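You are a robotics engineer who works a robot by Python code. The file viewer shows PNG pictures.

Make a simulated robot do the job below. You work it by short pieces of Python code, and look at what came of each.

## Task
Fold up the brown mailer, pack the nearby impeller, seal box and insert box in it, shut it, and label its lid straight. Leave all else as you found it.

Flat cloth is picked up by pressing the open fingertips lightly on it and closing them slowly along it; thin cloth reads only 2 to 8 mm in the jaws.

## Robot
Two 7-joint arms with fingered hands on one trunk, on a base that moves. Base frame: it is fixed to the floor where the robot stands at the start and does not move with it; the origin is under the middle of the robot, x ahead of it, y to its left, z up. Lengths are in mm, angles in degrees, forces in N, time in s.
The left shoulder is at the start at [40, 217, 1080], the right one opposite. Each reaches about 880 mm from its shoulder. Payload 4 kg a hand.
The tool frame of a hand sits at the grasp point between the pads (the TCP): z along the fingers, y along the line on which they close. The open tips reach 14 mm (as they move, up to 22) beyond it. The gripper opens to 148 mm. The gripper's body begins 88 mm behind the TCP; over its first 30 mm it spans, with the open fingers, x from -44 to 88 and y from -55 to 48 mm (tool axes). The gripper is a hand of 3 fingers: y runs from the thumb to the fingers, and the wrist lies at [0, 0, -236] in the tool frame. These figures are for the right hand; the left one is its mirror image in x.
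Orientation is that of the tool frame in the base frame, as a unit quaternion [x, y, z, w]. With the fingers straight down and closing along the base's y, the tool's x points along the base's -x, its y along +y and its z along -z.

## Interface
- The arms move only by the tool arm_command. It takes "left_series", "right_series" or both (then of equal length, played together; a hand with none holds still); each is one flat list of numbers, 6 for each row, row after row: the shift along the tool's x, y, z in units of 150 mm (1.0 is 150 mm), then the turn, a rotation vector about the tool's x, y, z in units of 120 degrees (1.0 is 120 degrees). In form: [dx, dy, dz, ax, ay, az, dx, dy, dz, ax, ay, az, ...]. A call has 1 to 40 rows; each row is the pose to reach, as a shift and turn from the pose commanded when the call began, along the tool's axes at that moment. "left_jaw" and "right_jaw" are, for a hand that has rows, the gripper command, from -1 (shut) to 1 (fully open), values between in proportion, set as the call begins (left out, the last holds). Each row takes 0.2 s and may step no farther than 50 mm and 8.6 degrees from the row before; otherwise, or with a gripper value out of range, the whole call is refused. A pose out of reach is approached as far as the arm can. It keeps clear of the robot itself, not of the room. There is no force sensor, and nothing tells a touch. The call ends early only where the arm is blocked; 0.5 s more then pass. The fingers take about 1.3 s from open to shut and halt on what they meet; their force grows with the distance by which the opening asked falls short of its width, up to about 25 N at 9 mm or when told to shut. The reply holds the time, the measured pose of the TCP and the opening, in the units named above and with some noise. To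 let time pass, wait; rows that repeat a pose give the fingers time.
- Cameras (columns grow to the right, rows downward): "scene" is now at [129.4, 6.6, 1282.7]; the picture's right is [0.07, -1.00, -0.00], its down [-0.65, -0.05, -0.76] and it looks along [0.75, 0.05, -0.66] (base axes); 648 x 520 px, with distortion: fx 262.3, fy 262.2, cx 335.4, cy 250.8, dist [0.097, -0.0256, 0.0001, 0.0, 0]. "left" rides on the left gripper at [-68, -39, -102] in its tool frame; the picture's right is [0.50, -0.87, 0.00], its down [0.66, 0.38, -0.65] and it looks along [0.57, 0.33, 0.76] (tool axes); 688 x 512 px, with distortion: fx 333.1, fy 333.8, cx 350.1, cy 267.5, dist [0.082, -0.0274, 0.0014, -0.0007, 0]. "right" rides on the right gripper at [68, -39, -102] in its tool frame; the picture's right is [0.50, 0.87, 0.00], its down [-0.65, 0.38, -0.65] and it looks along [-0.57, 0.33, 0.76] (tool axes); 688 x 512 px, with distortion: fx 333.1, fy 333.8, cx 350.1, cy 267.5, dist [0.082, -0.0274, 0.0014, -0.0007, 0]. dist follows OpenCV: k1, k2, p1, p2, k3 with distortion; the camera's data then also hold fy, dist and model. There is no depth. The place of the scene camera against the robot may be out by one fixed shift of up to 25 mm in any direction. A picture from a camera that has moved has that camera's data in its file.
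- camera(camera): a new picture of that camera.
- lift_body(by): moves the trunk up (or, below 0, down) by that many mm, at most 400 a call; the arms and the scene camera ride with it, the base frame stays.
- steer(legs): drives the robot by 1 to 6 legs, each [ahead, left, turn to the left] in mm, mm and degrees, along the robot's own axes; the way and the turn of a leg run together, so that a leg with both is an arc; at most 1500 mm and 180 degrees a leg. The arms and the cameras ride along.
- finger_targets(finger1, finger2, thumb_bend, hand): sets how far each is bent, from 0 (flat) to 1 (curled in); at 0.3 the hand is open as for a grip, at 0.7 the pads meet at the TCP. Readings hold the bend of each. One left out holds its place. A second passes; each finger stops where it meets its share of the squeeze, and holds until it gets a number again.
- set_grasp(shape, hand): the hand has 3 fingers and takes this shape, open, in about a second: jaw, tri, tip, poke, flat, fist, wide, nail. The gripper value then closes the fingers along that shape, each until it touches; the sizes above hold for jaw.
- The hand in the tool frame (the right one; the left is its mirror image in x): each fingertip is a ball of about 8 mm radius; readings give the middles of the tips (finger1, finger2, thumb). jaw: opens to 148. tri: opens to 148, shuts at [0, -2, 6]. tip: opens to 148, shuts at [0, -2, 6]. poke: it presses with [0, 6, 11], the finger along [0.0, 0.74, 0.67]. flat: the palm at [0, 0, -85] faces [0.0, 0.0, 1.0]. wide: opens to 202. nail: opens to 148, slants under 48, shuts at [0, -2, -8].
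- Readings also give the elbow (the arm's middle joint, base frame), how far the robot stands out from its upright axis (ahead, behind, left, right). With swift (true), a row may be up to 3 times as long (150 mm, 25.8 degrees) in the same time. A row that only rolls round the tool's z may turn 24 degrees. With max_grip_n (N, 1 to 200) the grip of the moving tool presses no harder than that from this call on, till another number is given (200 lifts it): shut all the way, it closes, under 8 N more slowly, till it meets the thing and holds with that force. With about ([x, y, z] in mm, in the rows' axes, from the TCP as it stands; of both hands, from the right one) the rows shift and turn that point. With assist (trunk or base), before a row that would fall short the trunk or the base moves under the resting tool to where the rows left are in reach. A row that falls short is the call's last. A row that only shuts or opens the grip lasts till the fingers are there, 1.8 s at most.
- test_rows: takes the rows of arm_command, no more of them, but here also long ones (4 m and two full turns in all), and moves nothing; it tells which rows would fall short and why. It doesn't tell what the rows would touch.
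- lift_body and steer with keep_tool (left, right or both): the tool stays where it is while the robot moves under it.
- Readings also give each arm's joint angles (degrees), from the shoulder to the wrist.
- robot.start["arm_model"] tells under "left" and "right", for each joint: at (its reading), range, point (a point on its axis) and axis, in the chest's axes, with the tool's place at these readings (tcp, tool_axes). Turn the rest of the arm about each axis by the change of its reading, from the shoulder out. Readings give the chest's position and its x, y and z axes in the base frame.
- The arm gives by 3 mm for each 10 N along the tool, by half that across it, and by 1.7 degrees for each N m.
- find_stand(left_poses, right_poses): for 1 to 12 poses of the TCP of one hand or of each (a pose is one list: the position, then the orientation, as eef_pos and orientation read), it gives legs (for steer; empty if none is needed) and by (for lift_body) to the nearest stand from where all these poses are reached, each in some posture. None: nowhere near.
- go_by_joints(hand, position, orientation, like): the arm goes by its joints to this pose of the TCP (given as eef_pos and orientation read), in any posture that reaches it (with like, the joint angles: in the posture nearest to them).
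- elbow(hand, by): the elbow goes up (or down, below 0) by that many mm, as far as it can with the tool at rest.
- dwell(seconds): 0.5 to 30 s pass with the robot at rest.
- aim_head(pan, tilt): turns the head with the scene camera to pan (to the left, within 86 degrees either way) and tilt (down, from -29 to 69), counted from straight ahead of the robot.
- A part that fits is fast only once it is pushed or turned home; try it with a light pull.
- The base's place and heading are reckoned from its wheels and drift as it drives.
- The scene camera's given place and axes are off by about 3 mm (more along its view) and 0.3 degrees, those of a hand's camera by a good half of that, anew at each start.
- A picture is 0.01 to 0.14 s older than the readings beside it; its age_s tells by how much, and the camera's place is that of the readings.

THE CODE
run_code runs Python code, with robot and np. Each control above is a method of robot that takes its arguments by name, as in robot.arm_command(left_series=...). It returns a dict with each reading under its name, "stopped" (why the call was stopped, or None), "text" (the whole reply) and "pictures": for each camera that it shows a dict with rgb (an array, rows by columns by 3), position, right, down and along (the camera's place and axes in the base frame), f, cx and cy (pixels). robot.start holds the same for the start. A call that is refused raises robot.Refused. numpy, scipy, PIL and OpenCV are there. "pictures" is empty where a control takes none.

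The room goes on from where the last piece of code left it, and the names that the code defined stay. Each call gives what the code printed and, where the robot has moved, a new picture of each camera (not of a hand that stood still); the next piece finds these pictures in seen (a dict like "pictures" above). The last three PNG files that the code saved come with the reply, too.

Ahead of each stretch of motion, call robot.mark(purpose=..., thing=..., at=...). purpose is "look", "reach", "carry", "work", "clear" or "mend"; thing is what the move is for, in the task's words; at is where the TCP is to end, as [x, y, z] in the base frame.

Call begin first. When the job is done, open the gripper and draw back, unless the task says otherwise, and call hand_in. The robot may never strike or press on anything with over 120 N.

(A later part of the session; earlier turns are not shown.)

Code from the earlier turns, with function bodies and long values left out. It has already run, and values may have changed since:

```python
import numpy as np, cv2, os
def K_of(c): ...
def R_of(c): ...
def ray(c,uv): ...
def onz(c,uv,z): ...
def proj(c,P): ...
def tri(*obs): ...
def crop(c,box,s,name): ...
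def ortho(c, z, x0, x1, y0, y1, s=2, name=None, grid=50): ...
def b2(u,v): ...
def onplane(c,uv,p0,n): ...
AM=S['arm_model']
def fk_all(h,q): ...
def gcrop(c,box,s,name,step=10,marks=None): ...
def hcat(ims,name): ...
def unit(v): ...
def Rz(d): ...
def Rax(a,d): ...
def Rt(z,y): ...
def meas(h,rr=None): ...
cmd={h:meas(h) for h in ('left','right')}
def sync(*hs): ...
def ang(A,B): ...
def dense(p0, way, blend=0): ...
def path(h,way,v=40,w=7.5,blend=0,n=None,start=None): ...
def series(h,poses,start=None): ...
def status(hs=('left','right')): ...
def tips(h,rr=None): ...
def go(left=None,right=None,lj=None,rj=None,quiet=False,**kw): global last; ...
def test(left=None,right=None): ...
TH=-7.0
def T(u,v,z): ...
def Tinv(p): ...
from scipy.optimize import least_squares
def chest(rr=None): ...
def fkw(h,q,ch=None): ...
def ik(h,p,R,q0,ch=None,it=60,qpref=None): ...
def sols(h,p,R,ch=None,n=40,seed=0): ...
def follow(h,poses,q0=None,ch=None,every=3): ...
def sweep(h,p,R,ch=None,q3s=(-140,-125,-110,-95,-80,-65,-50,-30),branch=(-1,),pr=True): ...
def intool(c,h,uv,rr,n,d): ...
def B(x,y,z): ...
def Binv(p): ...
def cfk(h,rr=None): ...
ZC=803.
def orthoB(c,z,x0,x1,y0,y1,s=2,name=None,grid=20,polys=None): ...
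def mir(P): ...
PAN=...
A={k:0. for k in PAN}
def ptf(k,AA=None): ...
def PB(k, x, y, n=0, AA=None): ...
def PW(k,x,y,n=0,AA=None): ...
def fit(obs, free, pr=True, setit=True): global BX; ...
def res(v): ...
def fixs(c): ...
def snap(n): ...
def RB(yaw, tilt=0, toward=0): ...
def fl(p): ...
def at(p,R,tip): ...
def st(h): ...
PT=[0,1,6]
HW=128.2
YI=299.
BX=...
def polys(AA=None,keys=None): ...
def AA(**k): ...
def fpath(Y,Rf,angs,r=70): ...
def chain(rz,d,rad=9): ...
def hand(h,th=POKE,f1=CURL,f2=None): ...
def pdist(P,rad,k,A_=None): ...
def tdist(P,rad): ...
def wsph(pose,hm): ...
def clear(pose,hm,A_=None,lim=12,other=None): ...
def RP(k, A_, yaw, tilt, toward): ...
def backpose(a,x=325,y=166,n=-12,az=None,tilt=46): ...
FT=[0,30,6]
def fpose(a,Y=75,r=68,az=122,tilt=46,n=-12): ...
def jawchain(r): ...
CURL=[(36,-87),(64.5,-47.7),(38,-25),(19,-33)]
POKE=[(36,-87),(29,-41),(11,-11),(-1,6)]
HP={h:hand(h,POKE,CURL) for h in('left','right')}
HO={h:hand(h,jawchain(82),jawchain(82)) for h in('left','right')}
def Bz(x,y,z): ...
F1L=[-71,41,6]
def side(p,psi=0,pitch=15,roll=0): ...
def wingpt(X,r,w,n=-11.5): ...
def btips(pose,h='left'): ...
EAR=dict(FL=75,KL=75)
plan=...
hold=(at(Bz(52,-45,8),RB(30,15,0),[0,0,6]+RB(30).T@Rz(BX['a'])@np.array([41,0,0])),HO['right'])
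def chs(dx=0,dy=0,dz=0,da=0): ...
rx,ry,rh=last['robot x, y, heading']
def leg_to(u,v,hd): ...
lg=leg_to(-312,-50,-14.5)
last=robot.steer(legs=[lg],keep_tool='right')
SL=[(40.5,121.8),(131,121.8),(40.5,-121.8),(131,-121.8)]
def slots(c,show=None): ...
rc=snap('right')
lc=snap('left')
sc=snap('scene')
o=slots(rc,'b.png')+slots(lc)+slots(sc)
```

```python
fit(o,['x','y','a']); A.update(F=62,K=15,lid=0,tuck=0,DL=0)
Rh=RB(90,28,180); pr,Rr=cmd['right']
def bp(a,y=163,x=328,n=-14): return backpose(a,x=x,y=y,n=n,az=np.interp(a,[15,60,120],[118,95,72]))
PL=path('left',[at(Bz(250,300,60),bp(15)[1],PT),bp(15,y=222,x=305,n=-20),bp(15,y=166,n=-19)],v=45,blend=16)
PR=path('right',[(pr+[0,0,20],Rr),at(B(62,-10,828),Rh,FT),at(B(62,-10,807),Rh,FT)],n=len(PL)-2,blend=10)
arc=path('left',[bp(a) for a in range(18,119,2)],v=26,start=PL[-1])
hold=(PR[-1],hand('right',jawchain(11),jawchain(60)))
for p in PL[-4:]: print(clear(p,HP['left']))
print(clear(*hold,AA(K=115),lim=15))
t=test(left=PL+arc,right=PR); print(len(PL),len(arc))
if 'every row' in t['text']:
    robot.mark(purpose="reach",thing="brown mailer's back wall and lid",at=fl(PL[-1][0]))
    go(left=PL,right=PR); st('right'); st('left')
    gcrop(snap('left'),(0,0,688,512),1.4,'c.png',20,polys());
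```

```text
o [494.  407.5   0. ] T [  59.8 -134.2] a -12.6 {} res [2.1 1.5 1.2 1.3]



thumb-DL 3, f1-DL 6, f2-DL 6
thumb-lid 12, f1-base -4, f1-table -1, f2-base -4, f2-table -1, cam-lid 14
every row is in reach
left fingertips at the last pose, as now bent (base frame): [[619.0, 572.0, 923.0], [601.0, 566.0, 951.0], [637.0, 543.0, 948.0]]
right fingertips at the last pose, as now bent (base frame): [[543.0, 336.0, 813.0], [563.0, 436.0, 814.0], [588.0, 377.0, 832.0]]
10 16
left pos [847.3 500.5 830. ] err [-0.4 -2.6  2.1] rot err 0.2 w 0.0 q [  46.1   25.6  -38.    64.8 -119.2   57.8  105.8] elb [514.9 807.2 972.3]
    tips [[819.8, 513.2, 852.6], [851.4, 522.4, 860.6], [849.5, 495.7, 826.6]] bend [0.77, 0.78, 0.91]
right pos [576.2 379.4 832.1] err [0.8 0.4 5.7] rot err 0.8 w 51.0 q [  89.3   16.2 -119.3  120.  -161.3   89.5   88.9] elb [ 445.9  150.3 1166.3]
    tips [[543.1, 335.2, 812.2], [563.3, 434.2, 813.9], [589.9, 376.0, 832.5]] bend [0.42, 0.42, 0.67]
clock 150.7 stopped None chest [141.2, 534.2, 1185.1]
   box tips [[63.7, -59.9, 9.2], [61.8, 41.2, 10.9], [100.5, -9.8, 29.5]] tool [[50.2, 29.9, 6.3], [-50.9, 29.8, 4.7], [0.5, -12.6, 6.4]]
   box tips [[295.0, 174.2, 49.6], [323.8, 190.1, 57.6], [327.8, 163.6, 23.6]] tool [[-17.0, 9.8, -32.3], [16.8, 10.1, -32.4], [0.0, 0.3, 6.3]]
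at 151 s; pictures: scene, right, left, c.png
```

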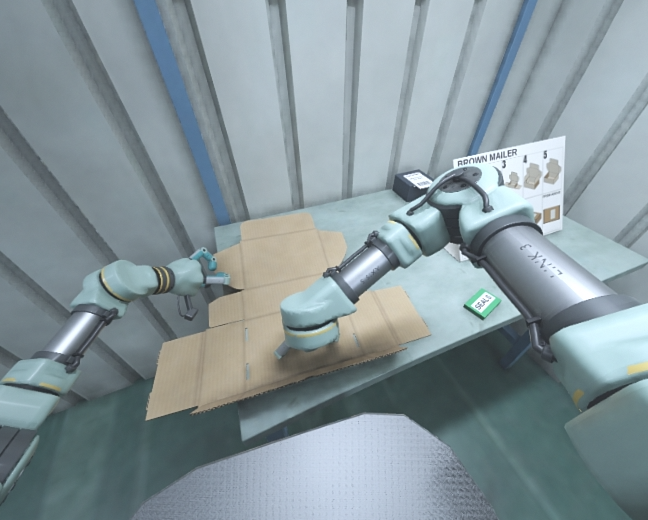

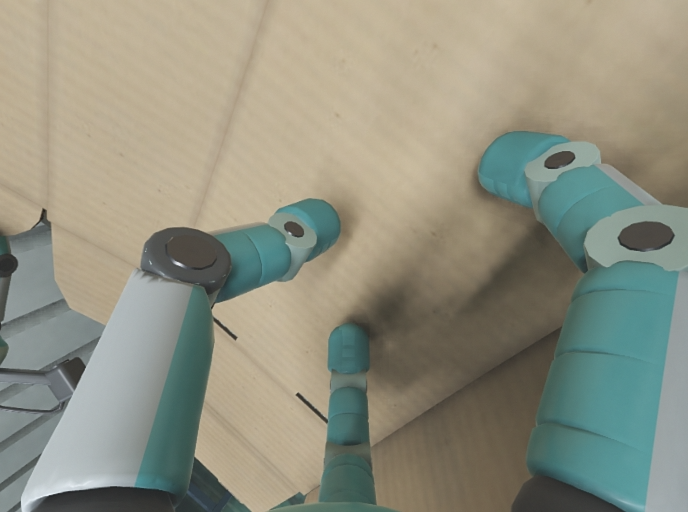

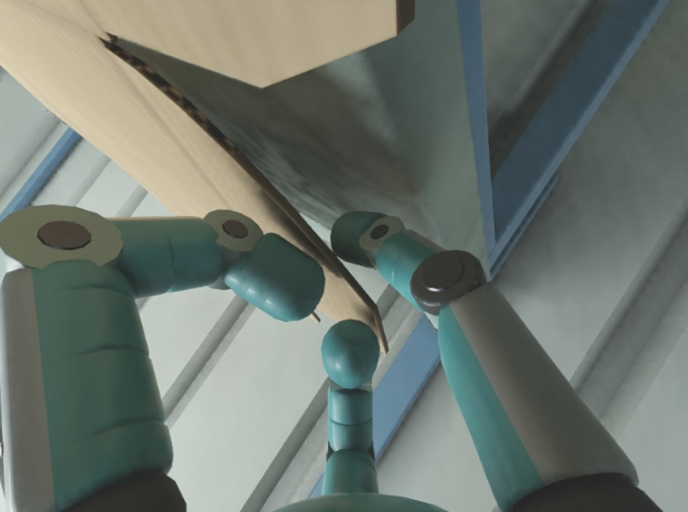

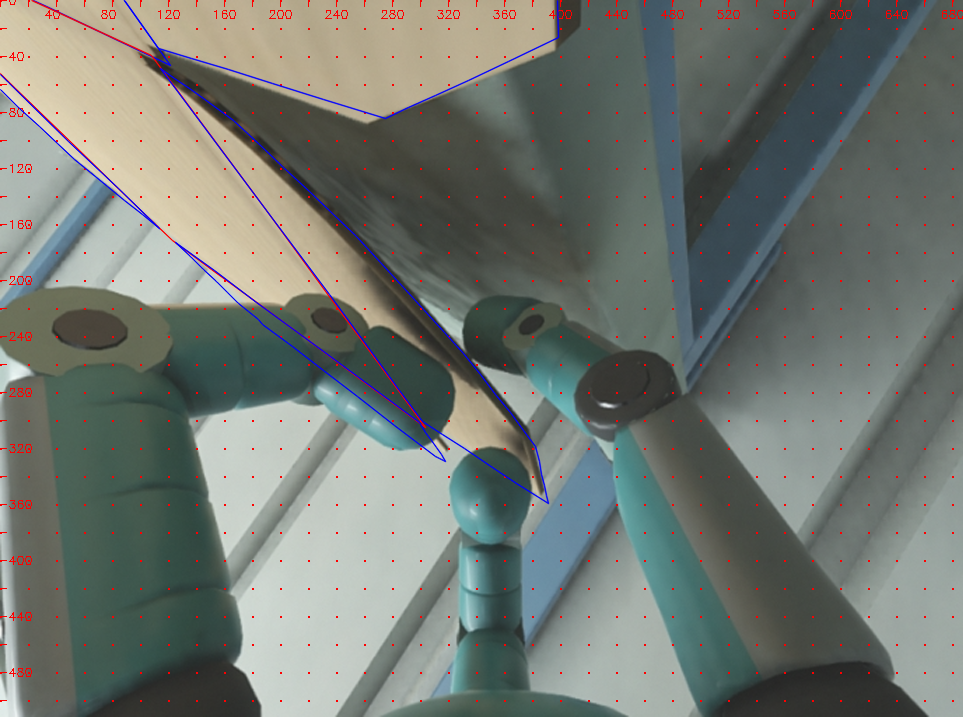

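```python
robot.mark(purpose="work",thing="brown mailer's back wall and lid",at=fl(arc[-1][0]))
go(left=arc); last=robot.dwell(seconds=14); st('left')
A['K']=112; sc=snap('scene'); lc=snap('left'); rc=snap('right')
gcrop(sc,(60,150,450,480),2.8,'a.png',20,polys()); gcrop(lc,(0,0,688,512),1.4,'c.png',20,polys());
```

```text
left pos [634.2 547.4 946.2] err [-0.4 -0.6 -1.2] rot err 0.2 w 0.0 q [   4.9   45.9  -33.3  119.1 -127.2   -5.5   48.5] elb [336.4 961.8 923.1]
    tips [[619.2, 573.1, 923.9], [601.3, 565.6, 950.8], [637.9, 543.6, 947.8]] bend [0.78, 0.78, 0.89]
clock 154.5 stopped None chest [139.0, 535.1, 1186.0]
   box tips [[87.1, 188.2, 120.5], [71.5, 177.5, 148.6], [112.0, 161.6, 144.9]] tool [[-17.1, 9.1, -32.5], [16.8, 10.1, -32.4], [0.3, 0.6, 6.8]]
at 169 s; pictures: scene, left, a.png, c.png
```

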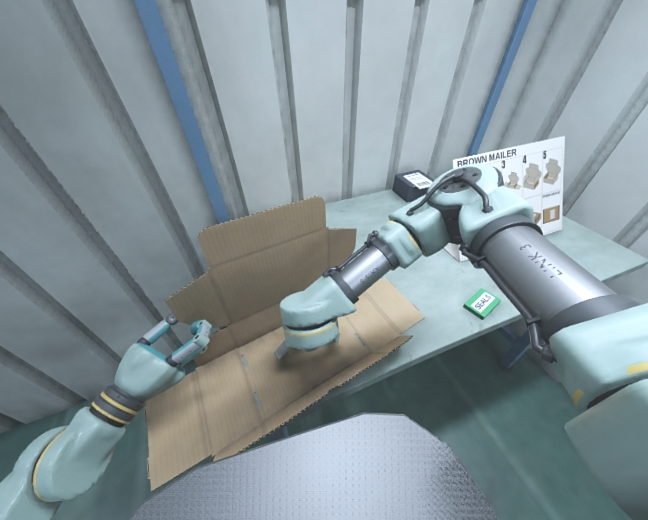

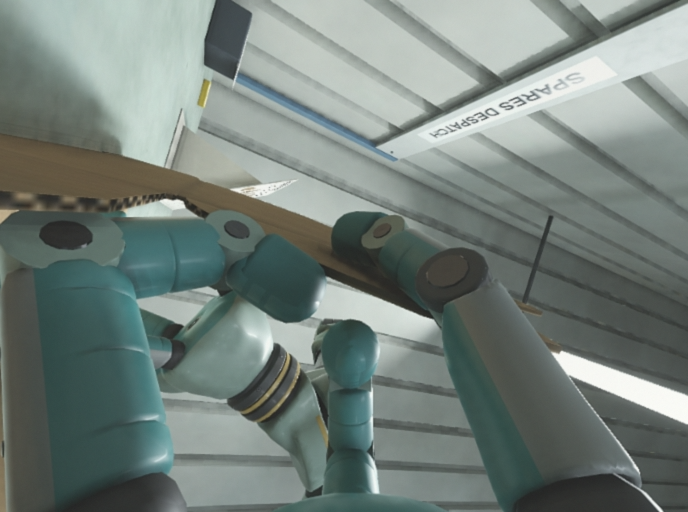

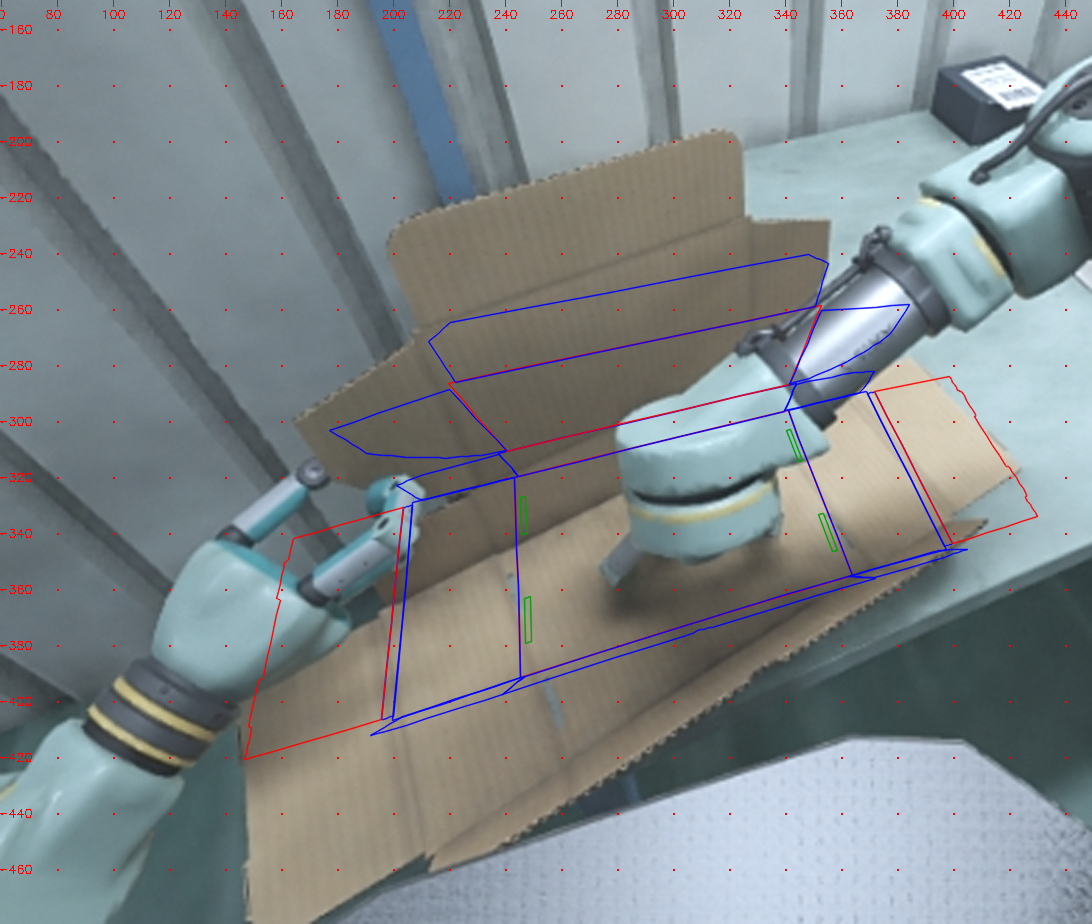

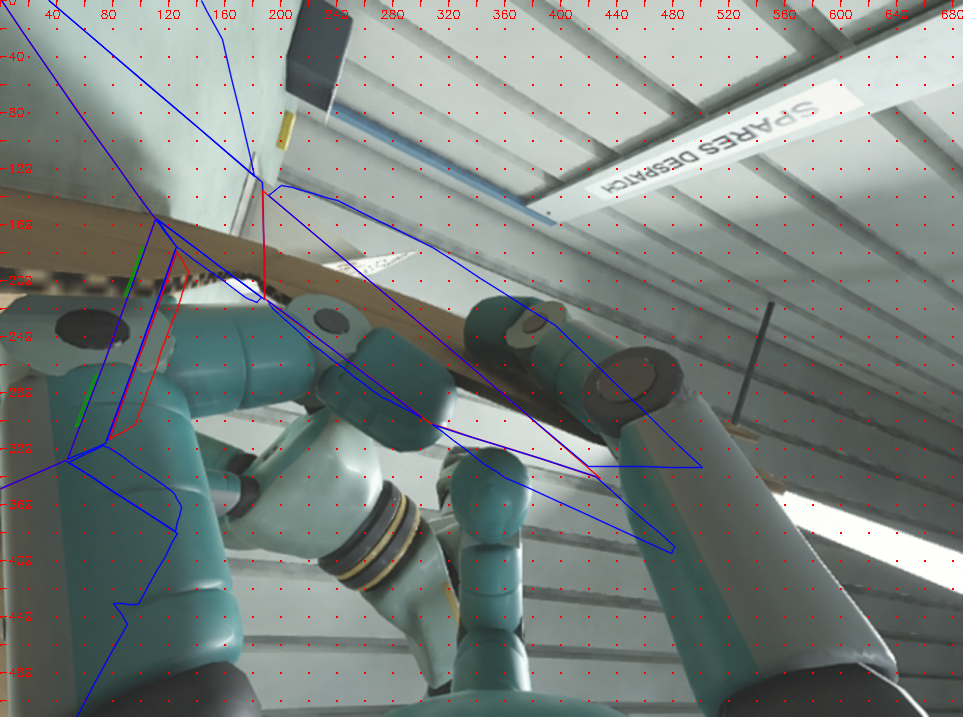

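```python
sc=snap('scene'); lc=snap('left'); rc=snap('right')
status()
print(BX, A)
from PIL import Image
Image.fromarray(sc['rgb']).resize((1296,1040),Image.LANCZOS).save('/tmp/sc.png')
Image.fromarray(lc['rgb']).resize((1376,1024),Image.LANCZOS).save('/tmp/lc.png')
Image.fromarray(rc['rgb']).resize((1376,1024),Image.LANCZOS).save('/tmp/rc.png')
```

```text
left pos [635.3 546.8 947. ] err [ 0.7 -1.2 -0.4] rot err 0.4 w 0.0 q [   5.    45.9  -33.2  119.1 -127.1   -5.4   48.6] elb [336.1 965.9 924.7]
    tips [[620.0, 572.1, 923.5], [602.5, 565.1, 951.6], [638.4, 540.8, 947.9]] bend [0.78, 0.78, 0.89]
right pos [575.9 379.5 832. ] err [0.5 0.5 5.6] rot err 0.6 w 51.6 q [  89.2   16.2 -119.2  119.8 -161.1   89.4   88.8] elb [ 447.2  152.9 1166.1]
    tips [[542.4, 334.4, 813.0], [563.0, 434.3, 813.9], [589.6, 376.1, 832.3]] bend [0.42, 0.42, 0.67]
clock 168.5 stopped None chest [139.2, 535.1, 1186.0]
{'o': array([494. , 407.5,   0. ]), 'a': np.float64(-12.589364837261641)} {'base': 0.0, 'F': 62, 'FL': 0.0, 'FR': 0.0, 'K': 112, 'KL': 0.0, 'KR': 0.0, 'lid': 0, 'DL': 0, 'DR': 0.0, 'tuck': 0, 'OL': 0.0, 'RL': 0.0, 'IL': 0.0, 'OR': 0.0, 'RR': 0.0, 'IR': 0.0}
at 169 s; pictures: sc.png, lc.png, rc.png
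```

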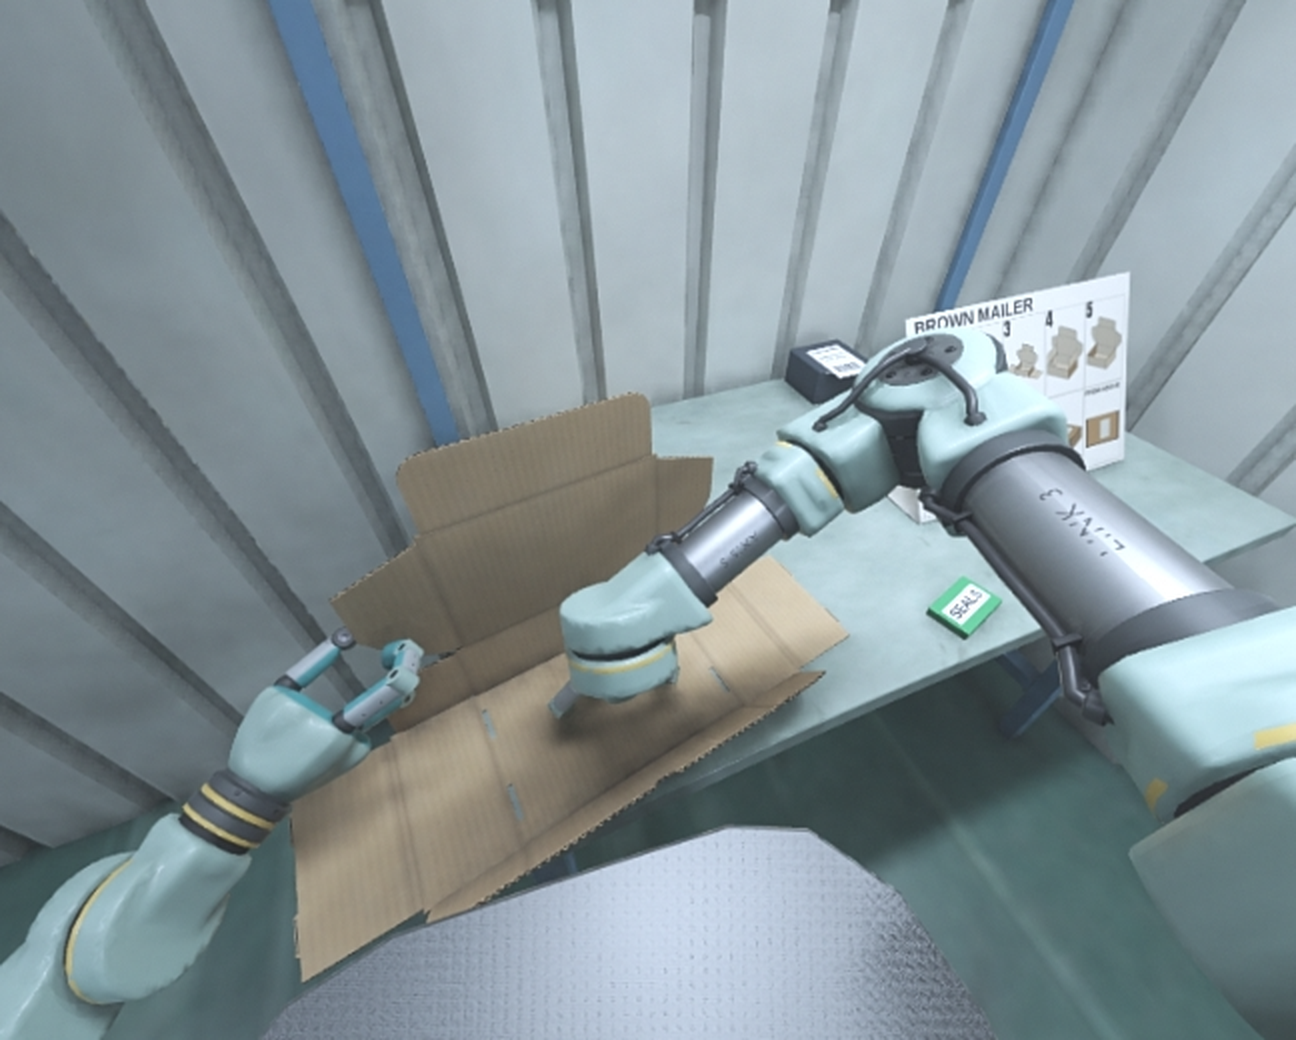

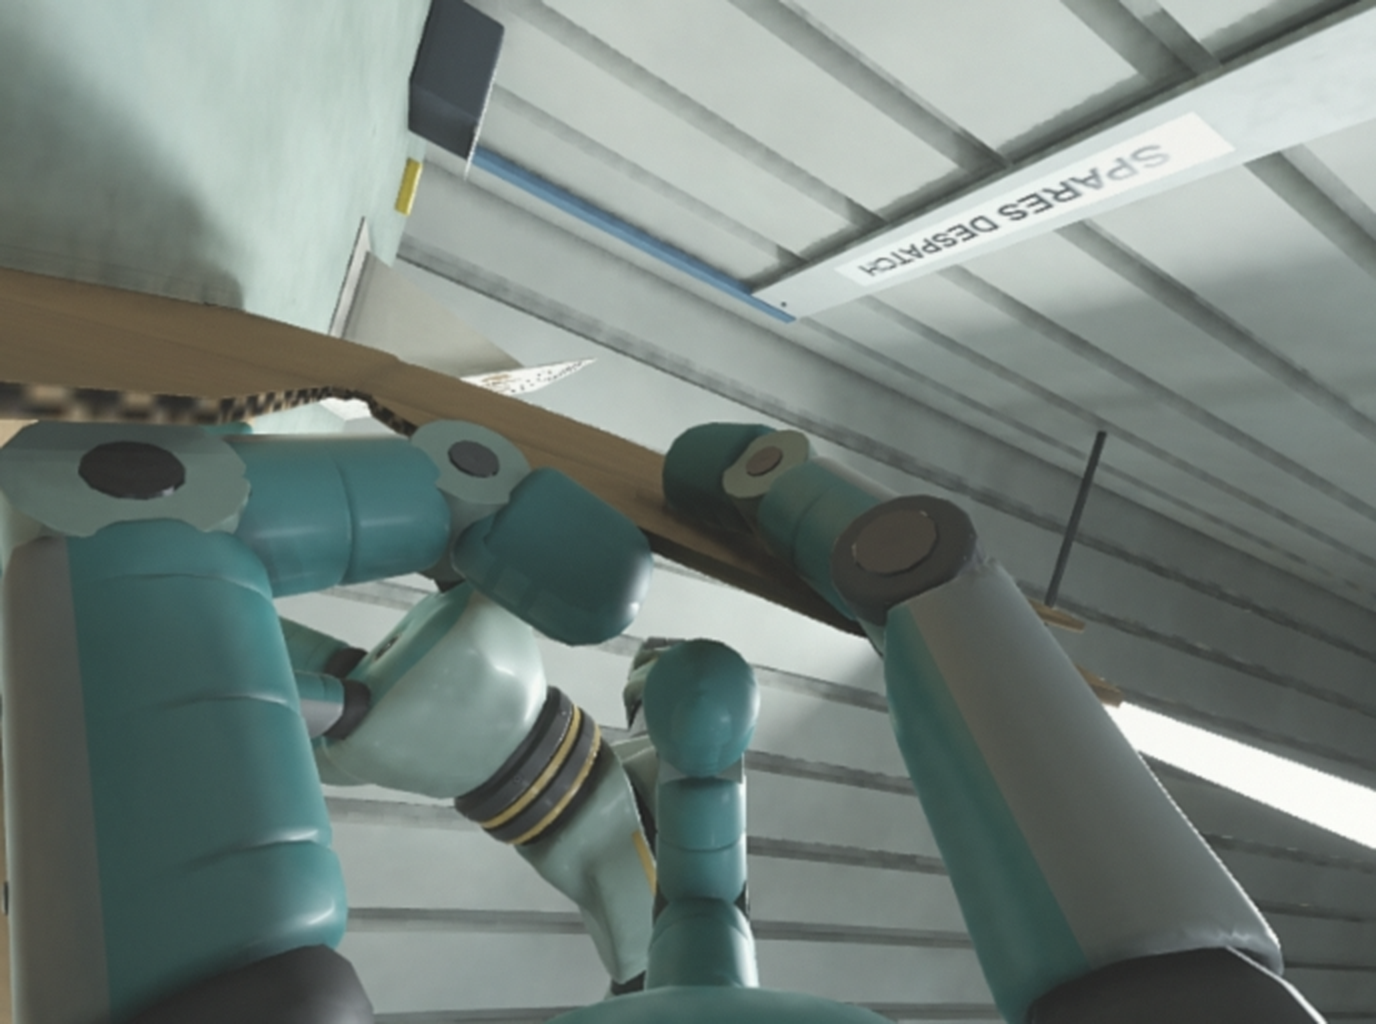

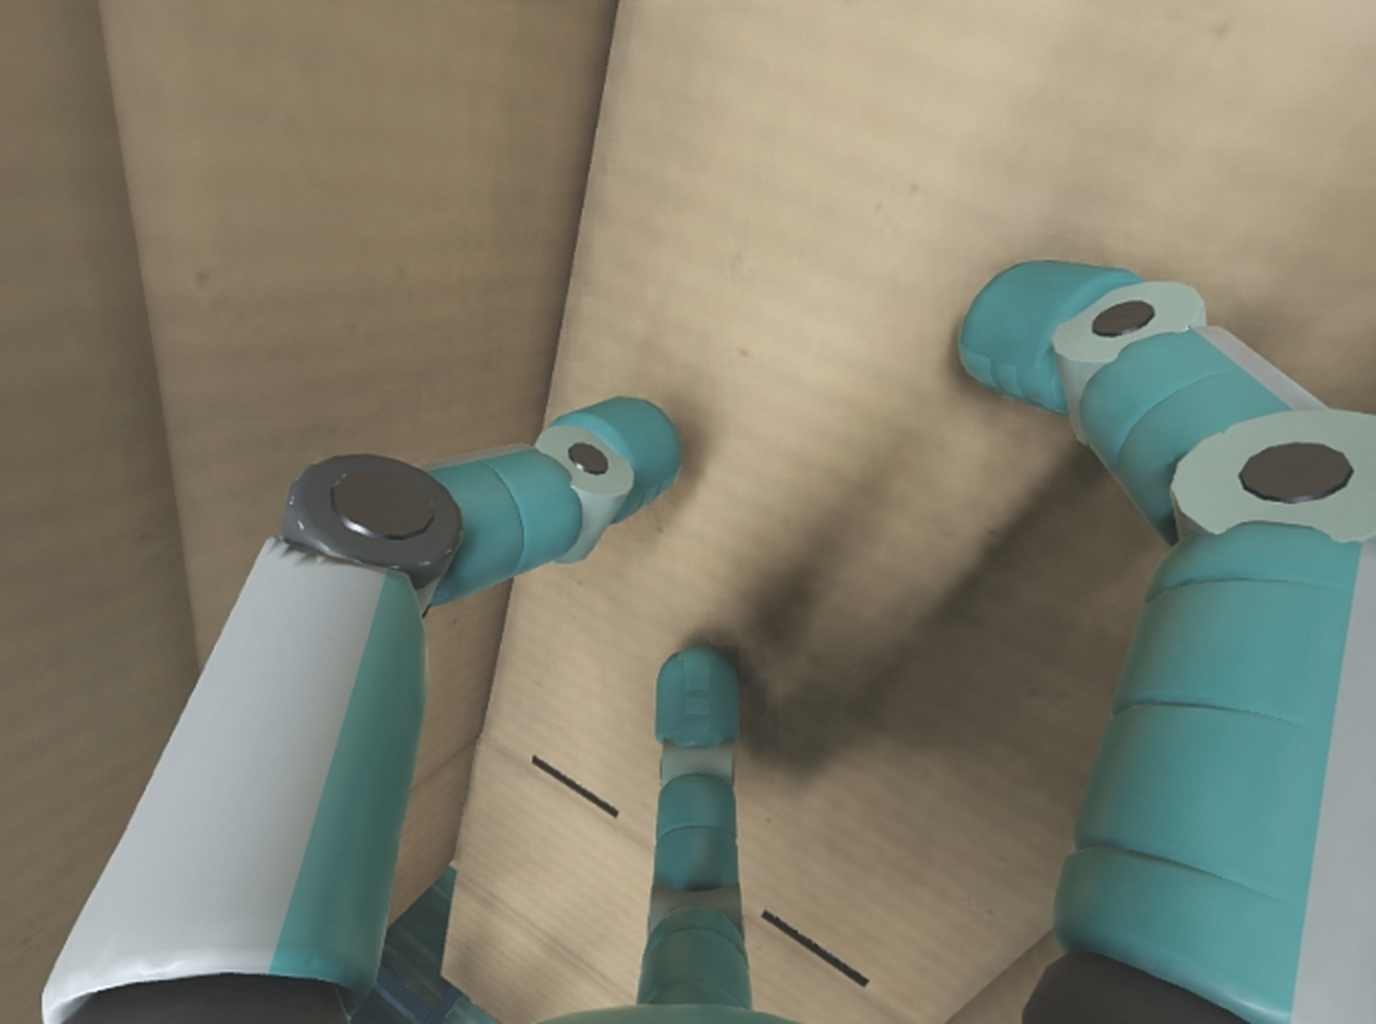

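```python
print(PAN)
print(SL)
obs=[(rc,(287.5,393.5),'base',131,121.75),(rc,(407.5,474),'base',40.5,121.75),
(sc,(257.5,401),'base',40.5,121.75),(sc,(244,361),'base',131,121.75),(sc,(360,340),'base',40.5,-121.75)]
fit(obs,['x','y','a'])
ob=slots(rc)+slots(sc)
obs2=obs+[(sc,(424,317),'IR',5,-YI),(sc,(151,490),'IL',5,YI),(sc,(209,268),'lid',422,118.3),(sc,(326,227),'lid',422,-118.3),(sc,(165,300),'DL',388,193),(sc,(356,229),'DR',388,-193)]
fit(obs2,['x','y','a','K','lid','DL'])
print(A)
tb=[(np.array([T(0,v,800) for v in np.linspace(-800,0,20)]+[T(u,0,800) for u in np.linspace(0,680,20)]),(255,255,0))]
gcrop(sc,(120,170,460,510),3.5,'/tmp/a.png',step=20,marks=polys()+tb)
st('left'); st('right')
```

```text
{'base': (None, None, None, [(0, 128.18), (171.5, 128.18), (171.5, -128.18), (0, -128.18)]), 'F': ('base', (0, 0.0), (0, 1), [(0, 124.729), (-82.992, 124.729), (-82.992, 9.86), (-73.112, 0.0), (-82.992, -9.86), (-82.992, -124.729), (0, -124.729)]), 'FL': ('F', (0, 124.729), (1, 0), [(-1.976, 124.729), (-1.976, 200.158), (-4.9399999999999995, 203.609), (-64.22, 203.609), (-76.076, 180.438), (-81.016, 124.729)]), 'FR': ('F', (0, -124.729), (-1, 0), [(-1.976, -124.729), (-1.976, -200.158), (-4.9399999999999995, -203.609), (-64.22, -203.609), (-76.076, -180.438), (-81.016, -124.729)]), 'K': ('base', (171.5, 0.0), (0, -1), [(171.5, 124.729), (256, 124.729), (256, -124.729), (171.5, -124.729)]), 'KL': ('K', (0, 124.729), (1, 0), [(173.5, 124.729), (173.5, 200.158), (176.5, 203.609), (236.5, 203.609), (248.5, 180.438), (253.5, 124.729)]), 'KR': ('K', (0, -124.729), (-1, 0), [(173.5, -124.729), (173.5, -200.158), (176.5, -203.609), (236.5, -203.609), (248.5, -180.438), (253.5, -124.729)]), 'lid': ('K', (256, 0.0), (0, -1), [(256, 118.32), (422, 118.32), (422, -118.32), (256, -118.32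)]), 'DL': ('lid', (0, 118.32), (1, 0), [(258, 118.32), (262, 136.068), (277, 157.76), (300, 177.48), (330, 193.256), (388, 193.256), (412, 120.292)]), 'DR': ('lid', (0, -118.32), (-1, 0), [(258, -118.32), (262, -136.068), (277, -157.76), (300, -177.48), (330, -193.256), (388, -193.256), (412, -120.292)]), 'tuck': ('lid', (422, 0.0), (0, -1), [(422, 114.376), (485, 111.41799999999999), (502, 96.628), (502, -96.628), (485, -111.41799999999999), (422, -114.376)]), 'OL': ('base', (0, 128.18), (1, 0), [(0, 128.18), (-0.988, 211.004), (172.5, 211.004), (171.5, 128.18)]), 'RL': ('OL', (0, 211.004), (1, 0), [(2, 211.004), (2, 218.399), (169.5, 218.399), (169.5, 211.004)]), 'IL': ('RL', (0, 218.399), (1, 0), [(2, 218.399), (5, 299.251), (24, 299.251), (26, 301.716), (55, 301.716), (57, 299.251), (114, 299.251), (116, 301.716), (146, 301.716), (148, 299.251), (166.5, 299.251), (169.5, 218.399)]), 'OR': ('base', (0, -128.18), (-1, 0), [(0, -128.18), (-0.988, -211.004), (172.5, -211.004), (171.5, -128.18)]), 'RR': ('OR', (0, -211.004), (-1, 0), [(2, -211.004), (2, -218.399), (169.5, -218.399), (169.5, -211.004)]), 'IR': ('RR', (0, -218.399), (-1, 0), [(2, -218.399), (5, -299.251), (24, -299.251), (26, -301.716), (55, -301.716), (57, -299.251), (114, -299.251), (116, -301.716), (146, -301.716), (148, -299.251), (166.5, -299.251), (169.5, -218.399)])}
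[(40.5, 121.8), (131, 121.8), (40.5, -121.8), (131, -121.8)]
o [457.2 393.6   0. ] T [  24.9 -152.5] a 1.4 {} res [1.7 1.3 1.6 1.3 2.6]
slot (40.5, 121.8) seen 42.4 122.4 len 35.2
slot (131, 121.8) seen 133.1 123.3 len 35.2
slot (40.5, 121.8) seen 39.6 122.4 len 38.2
slot (131, 121.8) seen 129.9 123.5 len 38.2
slot (40.5, -121.8) seen 41.5 -123.5 len 38.0
o [458.4 392.4   0. ] T [  26.4 -153.5] a 1.8 {'K': 106, 'lid': -27, 'DL': -4} res [1.6 1.4 2.1 1.4 3.1 2.4 2.5 4.2 0.9 0.3 1.6]
{'base': 0.0, 'F': 62, 'FL': 0.0, 'FR': 0.0, 'K': np.float64(105.63668655372732), 'KL': 0.0, 'KR': 0.0, 'lid': np.float64(-27.124015496012245), 'DL': np.float64(-4.114449065464791), 'DR': 0.0, 'tuck': 0, 'OL': 0.0, 'RL': 0.0, 'IL': 0.0, 'OR': 0.0, 'RR': 0.0, 'IR': 0.0}
   box tips [[167.1, 174.5, 120.5], [149.4, 168.0, 148.6], [184.6, 142.6, 144.9]] tool [[-17.1, 9.1, -32.5], [16.8, 10.1, -32.4], [0.3, 0.6, 6.8]]
   box tips [[82.1, -60.7, 10.0], [105.8, 38.6, 10.9], [130.6, -20.5, 29.3]] tool [[51.1, 29.5, 5.7], [-50.9, 29.8, 4.7], [0.5, -12.6, 6.4]]
at 169 s; pictures: a.png
```

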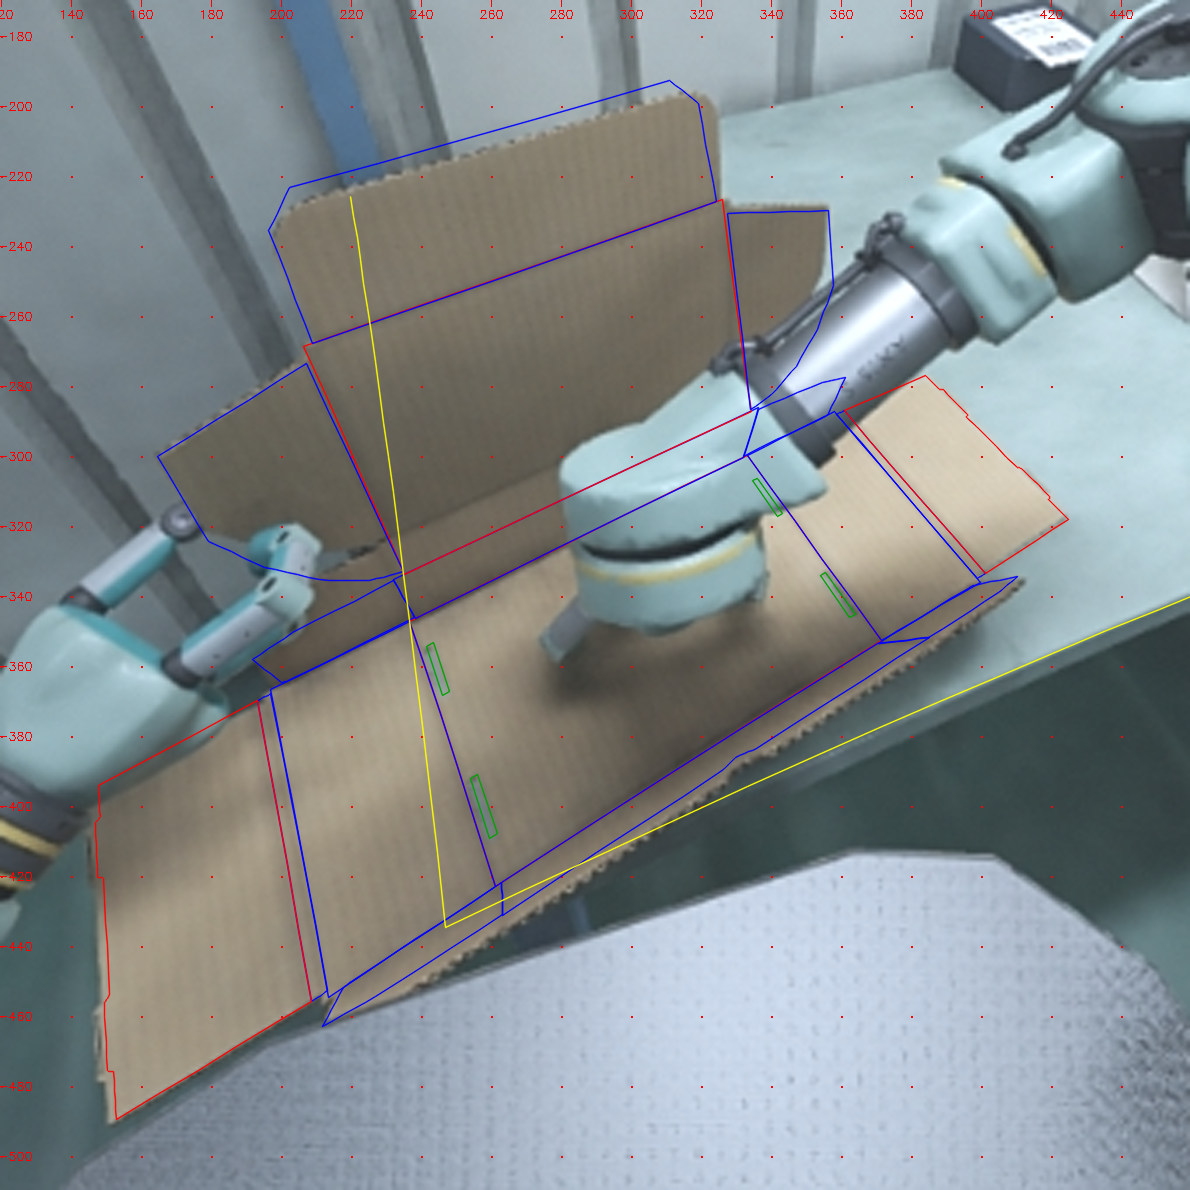

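```python
def fitl(obs,lines,free,setit=True):
    # lines: (cam,uv,panel,(x0,y0),(x1,y1)) pixel lies on the segment's line
    o0=BX['o'].copy(); a0=BX['a']; A0=dict(A)
    def put(v):
        d=dict(zip(free,v)); BX['o']=o0+[d.get('x',0),d.get('y',0),d.get('z',0)]; BX['a']=a0+d.get('a',0)
        for k in d:
            if k in A: A[k]=A0[k]+d[k]
    def res(v):
        put(v); o=[]
        for c,uv,k,x,y in obs:
            oo,d=ray(c,uv); P=PW(k,x,y)-oo; o+=list(P-d*(P@d))
        for c,uv,k,p,q in lines:
            oo,d=ray(c,uv); P=PW(k,*p); Q=PW(k,*q); n=np.cross(d,Q-P); n/=np.linalg.norm(n); o.append((P-oo)@n)
        return np.r_[o,np.array(v)*0.003]
    s=least_squares(res,np.zeros(len(free)),x_scale=5); r=res(s.x); e=r[:3*len(obs)].reshape(-1,3)
    print('o',BX['o'],'T',Tinv(BX['o'])[:2],'a %.1f'%BX['a'],{k:round(A[k]) for k in free if k in A},'res',np.linalg.norm(e,axis=1),r[3*len(obs):3*len(obs)+len(lines)])
    if not setit: BX['o']=o0; BX['a']=a0; A.update(A0)
ln=[(rc,(56,40),'K',(256,-100),(256,100)),(rc,(96,310),'K',(256,-100),(256,100)),(rc,(305,30),'K',(171.5,-100),(171.5,100)),(rc,(243,360),'K',(171.5,-100),(171.5,100))]
fitl(obs2+[(sc,(228,325),'K',256,120)],ln,['x','y','a','K','lid','DL'])
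a=gcrop(sc,(140,250,300,420),6,None,step=10,marks=polys())
Image.fromarray(a).save('/tmp/a.png')
gcrop(rc,(0,0,688,512),1.8,'/tmp/b.png',step=0,marks=polys());
gcrop(lc,(0,0,688,512),1.8,'/tmp/c.png',step=0,marks=polys(keys=['DL','lid','K','KL','tuck']));
```

```text
o [458.6 393.1   0. ] T [  26.4 -152.8] a 1.9 {'K': 87, 'lid': 3, 'DL': 0} res [1.3 1.2 1.8 0.6 3.9 1.9 2.1 5.5 3.2 3.1 2.2 4.5] [-0.9 -0.7 -1.   0.4]
at 169 s; pictures: a.png, b.png, c.png
```

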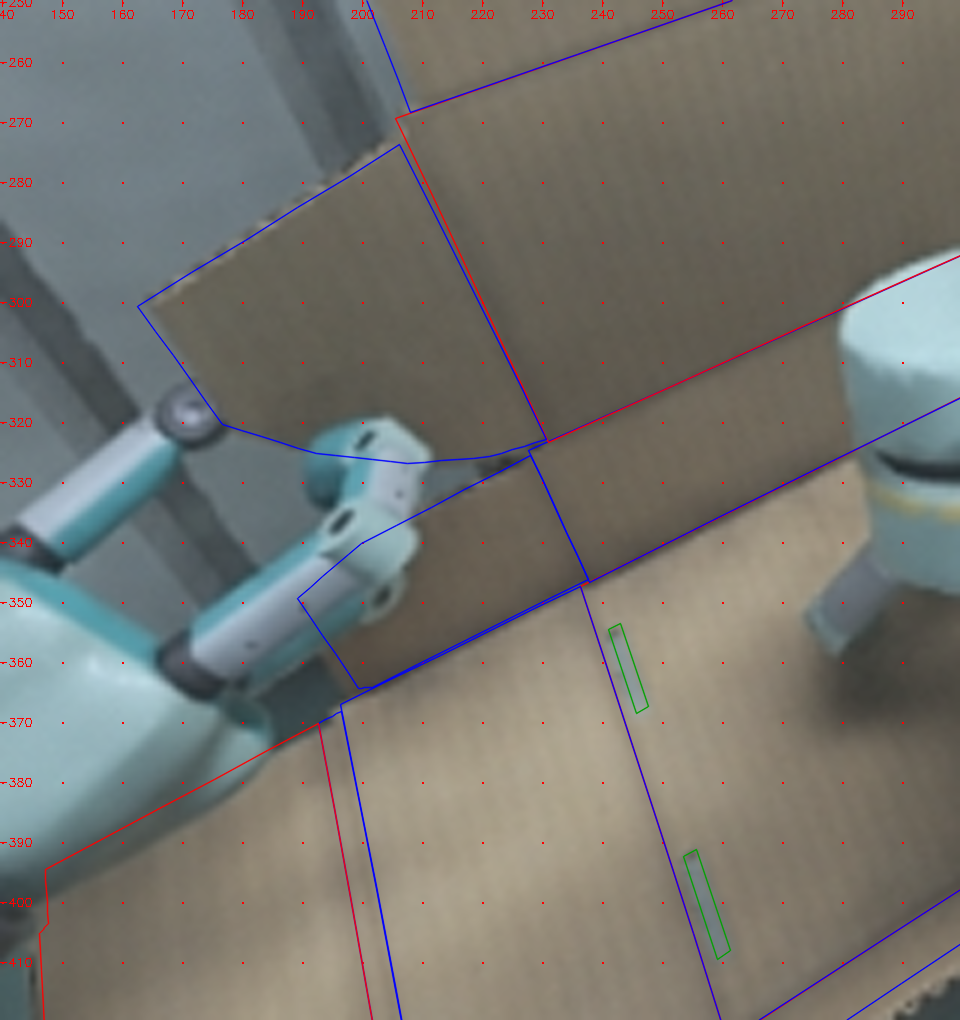

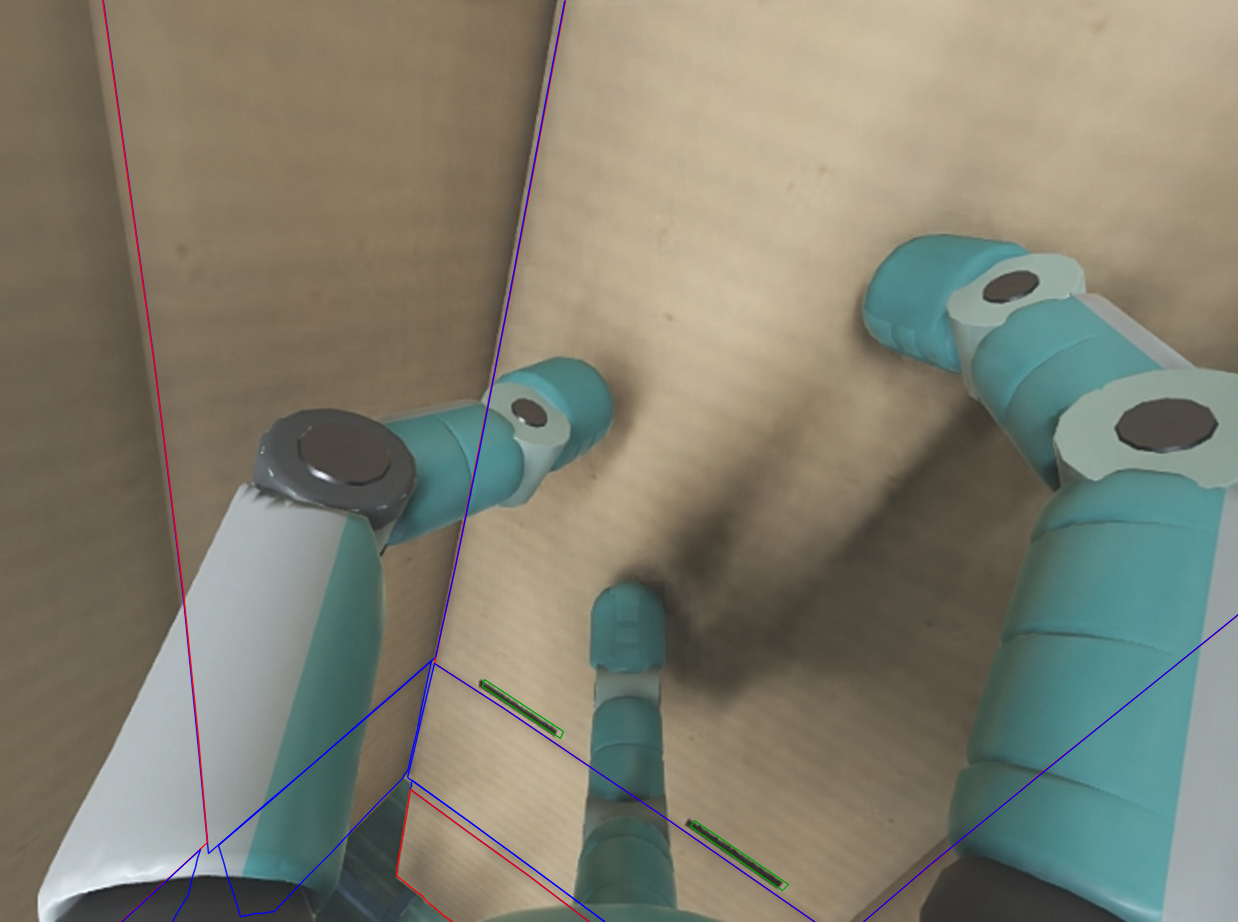

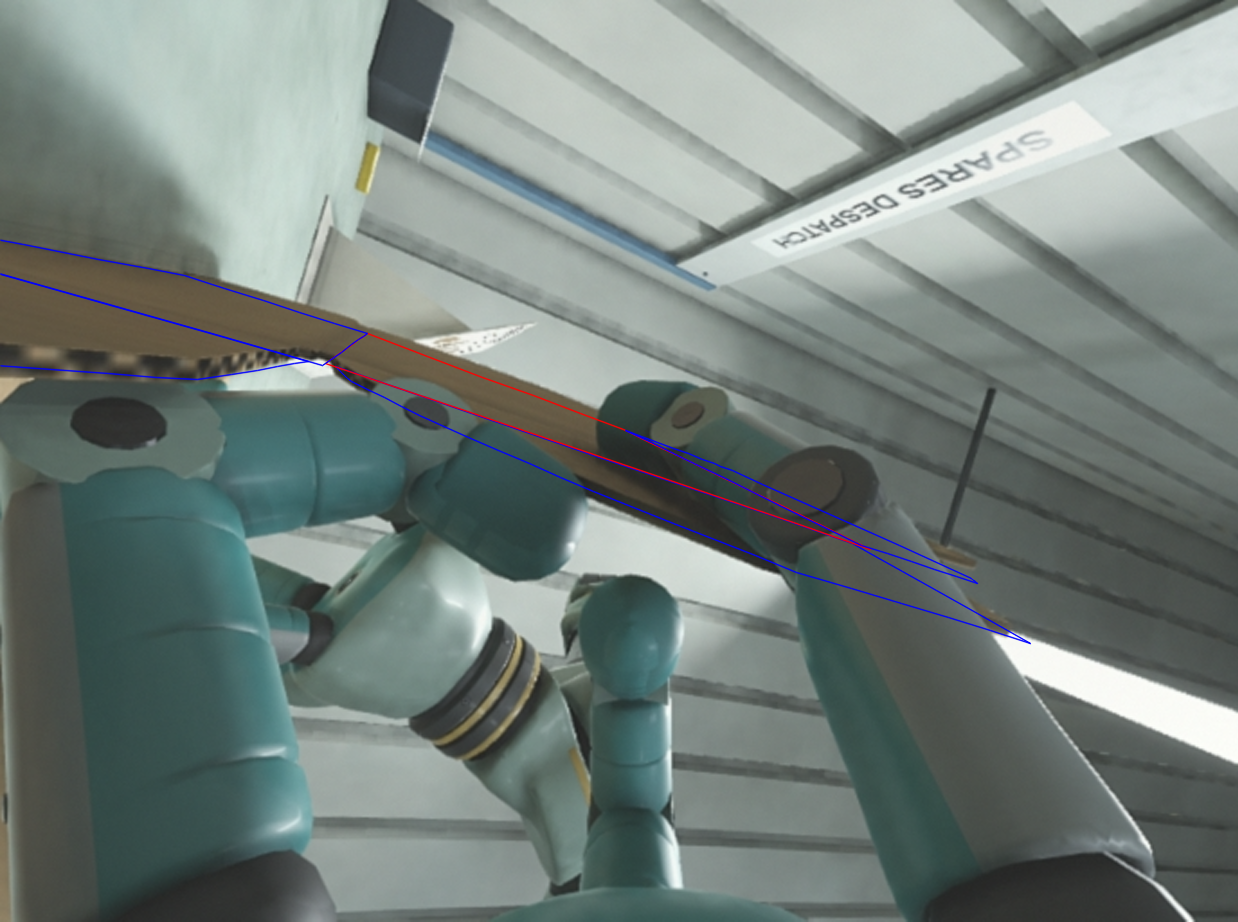

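```python
for h in('left','right'): print(h,AM[h]['range'])
p,R,pts,ax=fkw('right',last['right_joint angles']); print(p,meas('right')[0],cmd['right'][0])
print(POKE,CURL)
```

```text
left [[-66.0, 170.0], [-23.0, 147.0], [-147.0, 147.0], [2.0, 144.0], [-164.0, 164.0], [-164.0, 164.0], [-172.0, 172.0]]
right [[-66.0, 170.0], [-23.0, 147.0], [-147.0, 147.0], [2.0, 144.0], [-164.0, 164.0], [-164.0, 164.0], [-172.0, 172.0]]
[572.8 380.9 836.3] [575.9 379.5 832. ] [575.4 379.  826.4]
[(36, -87), (29, -41), (11, -11), (-1, 6)] [(36, -87), (64.5, -47.7), (38, -25), (19, -33)]
at 169 s; pictures: none, as the robot has not moved
```

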